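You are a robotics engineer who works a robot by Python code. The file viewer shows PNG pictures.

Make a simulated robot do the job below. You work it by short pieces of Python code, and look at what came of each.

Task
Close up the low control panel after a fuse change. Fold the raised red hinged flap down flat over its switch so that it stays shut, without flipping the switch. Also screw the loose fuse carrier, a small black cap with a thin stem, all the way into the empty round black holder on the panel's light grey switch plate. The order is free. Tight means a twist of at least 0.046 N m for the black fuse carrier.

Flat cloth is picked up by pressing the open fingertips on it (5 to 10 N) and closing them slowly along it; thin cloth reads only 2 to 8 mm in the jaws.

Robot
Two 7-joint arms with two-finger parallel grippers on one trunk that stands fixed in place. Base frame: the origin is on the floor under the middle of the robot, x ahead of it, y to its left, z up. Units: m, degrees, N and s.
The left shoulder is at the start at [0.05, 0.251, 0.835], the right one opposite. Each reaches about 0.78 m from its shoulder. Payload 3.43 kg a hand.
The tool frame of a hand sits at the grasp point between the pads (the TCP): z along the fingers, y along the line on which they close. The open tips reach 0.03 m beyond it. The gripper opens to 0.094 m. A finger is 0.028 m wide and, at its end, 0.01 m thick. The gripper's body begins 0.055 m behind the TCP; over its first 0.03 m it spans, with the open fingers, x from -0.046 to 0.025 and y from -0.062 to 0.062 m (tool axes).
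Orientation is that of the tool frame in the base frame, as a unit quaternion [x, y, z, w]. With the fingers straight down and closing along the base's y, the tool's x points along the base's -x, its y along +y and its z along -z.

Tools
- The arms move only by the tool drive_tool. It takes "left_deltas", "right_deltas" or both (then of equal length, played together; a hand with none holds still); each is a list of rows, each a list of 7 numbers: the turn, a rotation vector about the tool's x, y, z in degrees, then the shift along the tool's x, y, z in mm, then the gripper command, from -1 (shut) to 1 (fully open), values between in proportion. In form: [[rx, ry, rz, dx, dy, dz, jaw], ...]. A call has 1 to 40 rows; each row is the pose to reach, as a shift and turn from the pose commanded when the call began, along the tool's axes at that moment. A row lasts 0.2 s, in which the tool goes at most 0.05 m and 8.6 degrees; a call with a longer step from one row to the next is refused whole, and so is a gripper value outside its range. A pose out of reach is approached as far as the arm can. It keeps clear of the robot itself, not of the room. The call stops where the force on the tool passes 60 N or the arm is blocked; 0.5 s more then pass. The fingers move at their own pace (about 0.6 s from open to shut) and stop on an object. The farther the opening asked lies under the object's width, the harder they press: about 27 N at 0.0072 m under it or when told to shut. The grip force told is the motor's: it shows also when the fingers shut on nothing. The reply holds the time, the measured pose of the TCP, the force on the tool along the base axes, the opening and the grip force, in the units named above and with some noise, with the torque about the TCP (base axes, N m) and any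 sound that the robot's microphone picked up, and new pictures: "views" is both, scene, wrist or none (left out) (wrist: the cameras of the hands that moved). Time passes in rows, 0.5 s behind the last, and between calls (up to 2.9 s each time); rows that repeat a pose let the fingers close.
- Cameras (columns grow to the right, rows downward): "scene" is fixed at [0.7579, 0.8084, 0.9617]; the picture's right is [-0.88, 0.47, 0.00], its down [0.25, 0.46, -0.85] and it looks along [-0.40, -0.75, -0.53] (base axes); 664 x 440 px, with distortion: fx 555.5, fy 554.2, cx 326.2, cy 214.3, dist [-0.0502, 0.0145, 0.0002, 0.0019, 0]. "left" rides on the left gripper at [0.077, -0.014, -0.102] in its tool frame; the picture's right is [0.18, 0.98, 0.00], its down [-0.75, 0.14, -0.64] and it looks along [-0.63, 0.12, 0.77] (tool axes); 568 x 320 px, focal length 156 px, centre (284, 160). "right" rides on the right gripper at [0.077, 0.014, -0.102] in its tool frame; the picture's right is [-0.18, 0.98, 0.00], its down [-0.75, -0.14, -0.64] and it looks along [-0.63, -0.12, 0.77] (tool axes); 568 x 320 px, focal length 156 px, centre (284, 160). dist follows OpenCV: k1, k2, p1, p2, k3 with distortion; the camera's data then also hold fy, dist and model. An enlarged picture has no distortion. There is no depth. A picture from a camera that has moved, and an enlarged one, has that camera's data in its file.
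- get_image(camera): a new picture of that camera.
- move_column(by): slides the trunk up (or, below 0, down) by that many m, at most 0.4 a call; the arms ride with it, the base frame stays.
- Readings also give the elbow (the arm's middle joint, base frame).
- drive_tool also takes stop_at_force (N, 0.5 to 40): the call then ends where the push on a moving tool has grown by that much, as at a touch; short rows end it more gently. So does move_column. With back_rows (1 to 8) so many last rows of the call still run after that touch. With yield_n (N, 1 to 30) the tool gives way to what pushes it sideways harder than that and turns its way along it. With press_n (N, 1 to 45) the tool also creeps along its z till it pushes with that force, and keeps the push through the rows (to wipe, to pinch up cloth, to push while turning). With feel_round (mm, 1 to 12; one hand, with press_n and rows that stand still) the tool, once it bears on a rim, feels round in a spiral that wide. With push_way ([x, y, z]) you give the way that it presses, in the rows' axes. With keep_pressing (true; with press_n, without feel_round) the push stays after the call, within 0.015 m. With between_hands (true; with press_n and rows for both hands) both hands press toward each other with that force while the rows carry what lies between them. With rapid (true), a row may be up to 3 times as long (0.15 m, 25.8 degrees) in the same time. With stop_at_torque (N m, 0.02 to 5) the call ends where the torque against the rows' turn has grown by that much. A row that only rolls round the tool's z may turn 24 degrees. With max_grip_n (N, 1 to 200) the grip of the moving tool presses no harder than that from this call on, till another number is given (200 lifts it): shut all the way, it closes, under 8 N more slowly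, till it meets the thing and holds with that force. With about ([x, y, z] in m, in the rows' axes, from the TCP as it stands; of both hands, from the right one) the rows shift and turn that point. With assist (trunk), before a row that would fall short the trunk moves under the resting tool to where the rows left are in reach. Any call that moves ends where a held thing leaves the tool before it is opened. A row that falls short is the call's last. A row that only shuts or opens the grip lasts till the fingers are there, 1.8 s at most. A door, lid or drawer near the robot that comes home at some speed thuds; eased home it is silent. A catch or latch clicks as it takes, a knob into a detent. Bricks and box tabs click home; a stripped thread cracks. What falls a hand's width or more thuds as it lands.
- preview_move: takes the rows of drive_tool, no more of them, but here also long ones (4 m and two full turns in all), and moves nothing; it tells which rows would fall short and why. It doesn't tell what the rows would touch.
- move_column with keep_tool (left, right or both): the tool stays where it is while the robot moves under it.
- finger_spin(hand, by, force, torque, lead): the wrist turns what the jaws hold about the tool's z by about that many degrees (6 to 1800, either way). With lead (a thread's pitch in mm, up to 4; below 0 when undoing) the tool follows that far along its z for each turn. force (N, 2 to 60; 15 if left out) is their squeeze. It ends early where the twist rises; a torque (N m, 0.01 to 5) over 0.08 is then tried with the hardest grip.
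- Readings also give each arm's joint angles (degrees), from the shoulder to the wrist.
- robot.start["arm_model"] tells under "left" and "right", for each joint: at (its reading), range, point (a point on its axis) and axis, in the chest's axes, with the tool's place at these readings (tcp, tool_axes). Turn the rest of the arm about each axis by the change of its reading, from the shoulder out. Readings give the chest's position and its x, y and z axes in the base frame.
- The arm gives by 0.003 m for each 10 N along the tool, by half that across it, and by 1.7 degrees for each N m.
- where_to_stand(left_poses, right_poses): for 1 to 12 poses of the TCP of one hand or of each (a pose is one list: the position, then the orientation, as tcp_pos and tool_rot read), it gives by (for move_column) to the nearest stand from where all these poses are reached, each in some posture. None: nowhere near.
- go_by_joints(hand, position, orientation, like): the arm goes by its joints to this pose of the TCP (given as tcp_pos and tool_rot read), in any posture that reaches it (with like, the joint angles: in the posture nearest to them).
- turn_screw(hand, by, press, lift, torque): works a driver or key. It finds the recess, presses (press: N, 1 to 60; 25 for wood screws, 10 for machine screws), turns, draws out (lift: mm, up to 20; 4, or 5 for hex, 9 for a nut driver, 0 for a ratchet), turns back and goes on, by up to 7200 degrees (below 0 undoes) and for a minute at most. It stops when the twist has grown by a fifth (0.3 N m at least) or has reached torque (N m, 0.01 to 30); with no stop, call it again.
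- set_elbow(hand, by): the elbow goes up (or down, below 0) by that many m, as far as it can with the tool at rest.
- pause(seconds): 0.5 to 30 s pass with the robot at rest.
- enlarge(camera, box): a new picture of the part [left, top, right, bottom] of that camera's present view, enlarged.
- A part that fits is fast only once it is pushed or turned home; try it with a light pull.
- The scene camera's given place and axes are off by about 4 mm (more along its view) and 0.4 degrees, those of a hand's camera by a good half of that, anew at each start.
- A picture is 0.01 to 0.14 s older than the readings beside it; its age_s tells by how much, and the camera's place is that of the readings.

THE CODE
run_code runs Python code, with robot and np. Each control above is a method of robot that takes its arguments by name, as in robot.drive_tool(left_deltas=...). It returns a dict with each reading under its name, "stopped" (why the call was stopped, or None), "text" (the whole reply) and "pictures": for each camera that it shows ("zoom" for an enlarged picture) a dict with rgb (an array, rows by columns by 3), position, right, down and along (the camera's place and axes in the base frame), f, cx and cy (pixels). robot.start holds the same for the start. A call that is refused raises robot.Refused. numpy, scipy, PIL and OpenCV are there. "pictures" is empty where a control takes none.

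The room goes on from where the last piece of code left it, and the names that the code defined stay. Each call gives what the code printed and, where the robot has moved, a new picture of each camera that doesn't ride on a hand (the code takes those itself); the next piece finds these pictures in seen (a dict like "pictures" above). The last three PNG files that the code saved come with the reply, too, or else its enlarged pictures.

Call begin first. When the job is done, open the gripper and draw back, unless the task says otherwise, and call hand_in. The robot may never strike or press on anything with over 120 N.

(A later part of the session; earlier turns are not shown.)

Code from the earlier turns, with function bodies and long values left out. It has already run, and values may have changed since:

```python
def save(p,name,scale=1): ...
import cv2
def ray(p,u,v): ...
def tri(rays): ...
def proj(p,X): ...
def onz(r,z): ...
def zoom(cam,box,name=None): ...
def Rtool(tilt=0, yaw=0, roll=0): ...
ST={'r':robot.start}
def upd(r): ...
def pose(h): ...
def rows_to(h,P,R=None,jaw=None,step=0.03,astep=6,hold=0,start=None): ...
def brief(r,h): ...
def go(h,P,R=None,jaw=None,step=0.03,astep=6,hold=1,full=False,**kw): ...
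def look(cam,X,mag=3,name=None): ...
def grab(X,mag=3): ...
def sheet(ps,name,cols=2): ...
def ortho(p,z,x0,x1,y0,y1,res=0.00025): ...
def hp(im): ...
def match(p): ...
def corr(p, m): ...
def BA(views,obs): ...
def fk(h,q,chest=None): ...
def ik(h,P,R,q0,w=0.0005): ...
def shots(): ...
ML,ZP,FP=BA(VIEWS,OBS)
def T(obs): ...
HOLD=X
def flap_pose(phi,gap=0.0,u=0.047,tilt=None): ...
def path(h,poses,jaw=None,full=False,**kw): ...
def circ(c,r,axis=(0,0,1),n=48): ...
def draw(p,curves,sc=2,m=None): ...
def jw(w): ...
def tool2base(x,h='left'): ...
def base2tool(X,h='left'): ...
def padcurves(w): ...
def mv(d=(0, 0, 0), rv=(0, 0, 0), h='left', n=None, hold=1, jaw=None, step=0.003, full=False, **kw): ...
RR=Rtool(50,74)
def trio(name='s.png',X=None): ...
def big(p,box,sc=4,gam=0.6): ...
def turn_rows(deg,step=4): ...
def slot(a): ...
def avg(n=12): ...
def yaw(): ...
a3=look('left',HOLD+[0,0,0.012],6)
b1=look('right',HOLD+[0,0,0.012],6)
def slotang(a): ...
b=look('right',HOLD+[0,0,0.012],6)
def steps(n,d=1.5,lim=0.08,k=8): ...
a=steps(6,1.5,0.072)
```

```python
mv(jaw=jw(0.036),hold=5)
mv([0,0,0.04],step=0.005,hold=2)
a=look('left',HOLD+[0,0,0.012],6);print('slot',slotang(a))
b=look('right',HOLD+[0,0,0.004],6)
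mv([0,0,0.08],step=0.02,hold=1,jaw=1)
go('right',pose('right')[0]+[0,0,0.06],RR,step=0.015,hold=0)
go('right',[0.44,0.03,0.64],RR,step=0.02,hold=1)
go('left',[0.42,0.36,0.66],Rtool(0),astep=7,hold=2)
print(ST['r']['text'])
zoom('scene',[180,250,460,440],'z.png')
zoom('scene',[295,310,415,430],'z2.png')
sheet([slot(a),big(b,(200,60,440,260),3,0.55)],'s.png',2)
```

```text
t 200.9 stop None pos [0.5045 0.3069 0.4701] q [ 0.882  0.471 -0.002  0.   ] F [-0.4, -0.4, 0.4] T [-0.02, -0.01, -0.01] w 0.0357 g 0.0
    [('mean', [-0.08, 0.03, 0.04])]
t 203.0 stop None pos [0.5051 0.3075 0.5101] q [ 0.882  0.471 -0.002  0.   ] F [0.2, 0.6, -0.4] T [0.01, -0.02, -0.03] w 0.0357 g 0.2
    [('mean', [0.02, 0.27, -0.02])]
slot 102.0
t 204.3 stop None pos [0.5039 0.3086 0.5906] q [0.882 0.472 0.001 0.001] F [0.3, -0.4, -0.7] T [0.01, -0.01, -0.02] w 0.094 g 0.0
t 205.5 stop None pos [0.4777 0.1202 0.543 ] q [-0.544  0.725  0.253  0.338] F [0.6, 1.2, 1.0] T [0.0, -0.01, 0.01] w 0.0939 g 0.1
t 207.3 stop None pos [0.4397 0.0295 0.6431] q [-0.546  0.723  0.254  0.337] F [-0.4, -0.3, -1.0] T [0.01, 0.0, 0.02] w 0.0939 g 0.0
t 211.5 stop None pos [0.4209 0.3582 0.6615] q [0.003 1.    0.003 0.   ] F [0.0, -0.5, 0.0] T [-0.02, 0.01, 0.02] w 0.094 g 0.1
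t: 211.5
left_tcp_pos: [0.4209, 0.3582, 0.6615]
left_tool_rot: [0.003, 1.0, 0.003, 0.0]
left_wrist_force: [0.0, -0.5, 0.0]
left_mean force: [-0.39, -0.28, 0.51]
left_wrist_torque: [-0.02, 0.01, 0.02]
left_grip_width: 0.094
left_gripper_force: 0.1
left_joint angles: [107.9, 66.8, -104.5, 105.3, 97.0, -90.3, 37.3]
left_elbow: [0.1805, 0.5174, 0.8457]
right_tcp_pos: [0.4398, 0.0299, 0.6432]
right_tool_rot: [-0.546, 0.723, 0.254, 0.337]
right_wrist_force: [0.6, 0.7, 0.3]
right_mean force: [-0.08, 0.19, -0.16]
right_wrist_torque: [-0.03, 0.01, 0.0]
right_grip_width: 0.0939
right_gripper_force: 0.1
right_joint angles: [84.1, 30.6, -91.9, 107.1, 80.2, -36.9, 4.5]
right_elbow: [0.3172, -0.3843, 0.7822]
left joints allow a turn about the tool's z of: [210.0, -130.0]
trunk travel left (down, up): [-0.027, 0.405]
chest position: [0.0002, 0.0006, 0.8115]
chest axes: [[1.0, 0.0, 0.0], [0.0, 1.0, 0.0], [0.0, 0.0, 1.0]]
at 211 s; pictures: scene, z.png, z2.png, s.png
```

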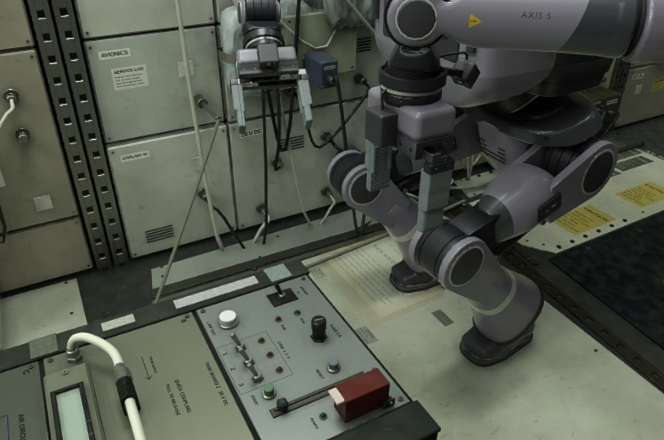

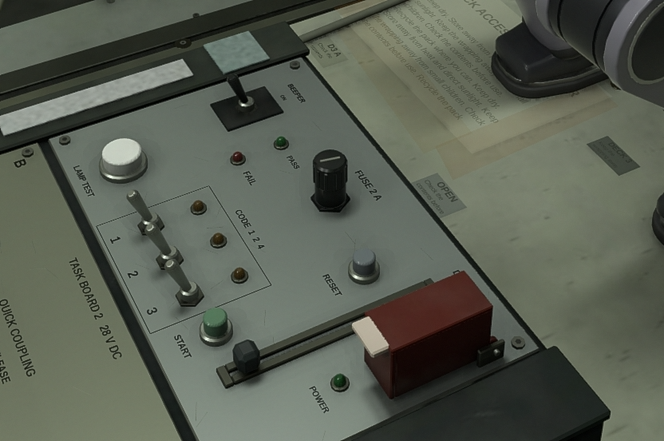

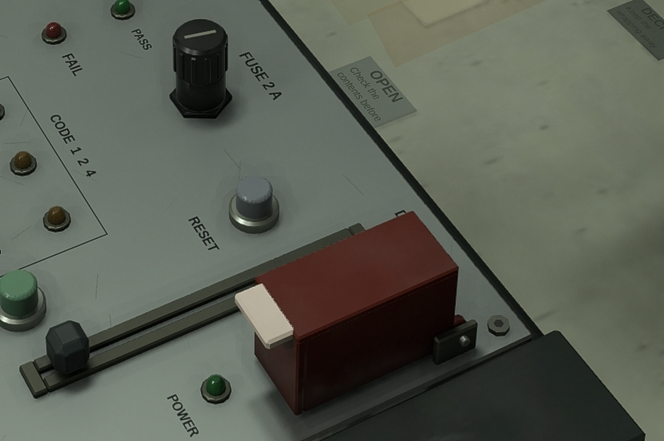

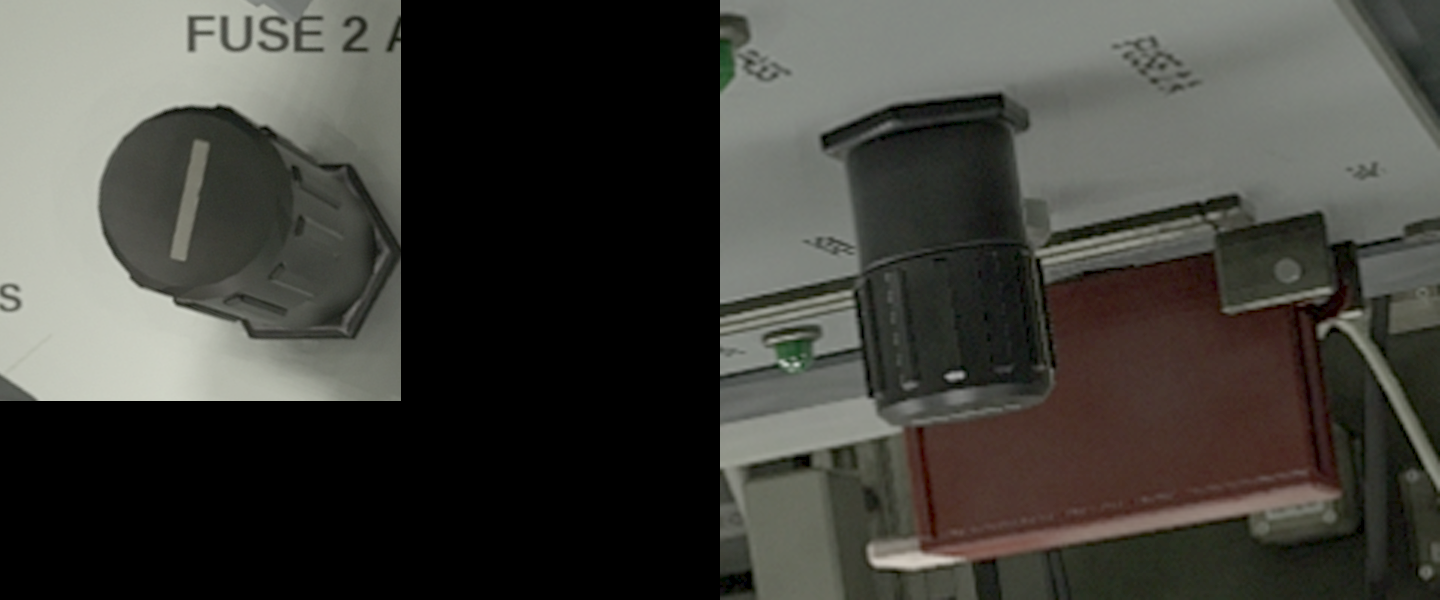

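Request:
hand_in()

```text
Handed in.
```

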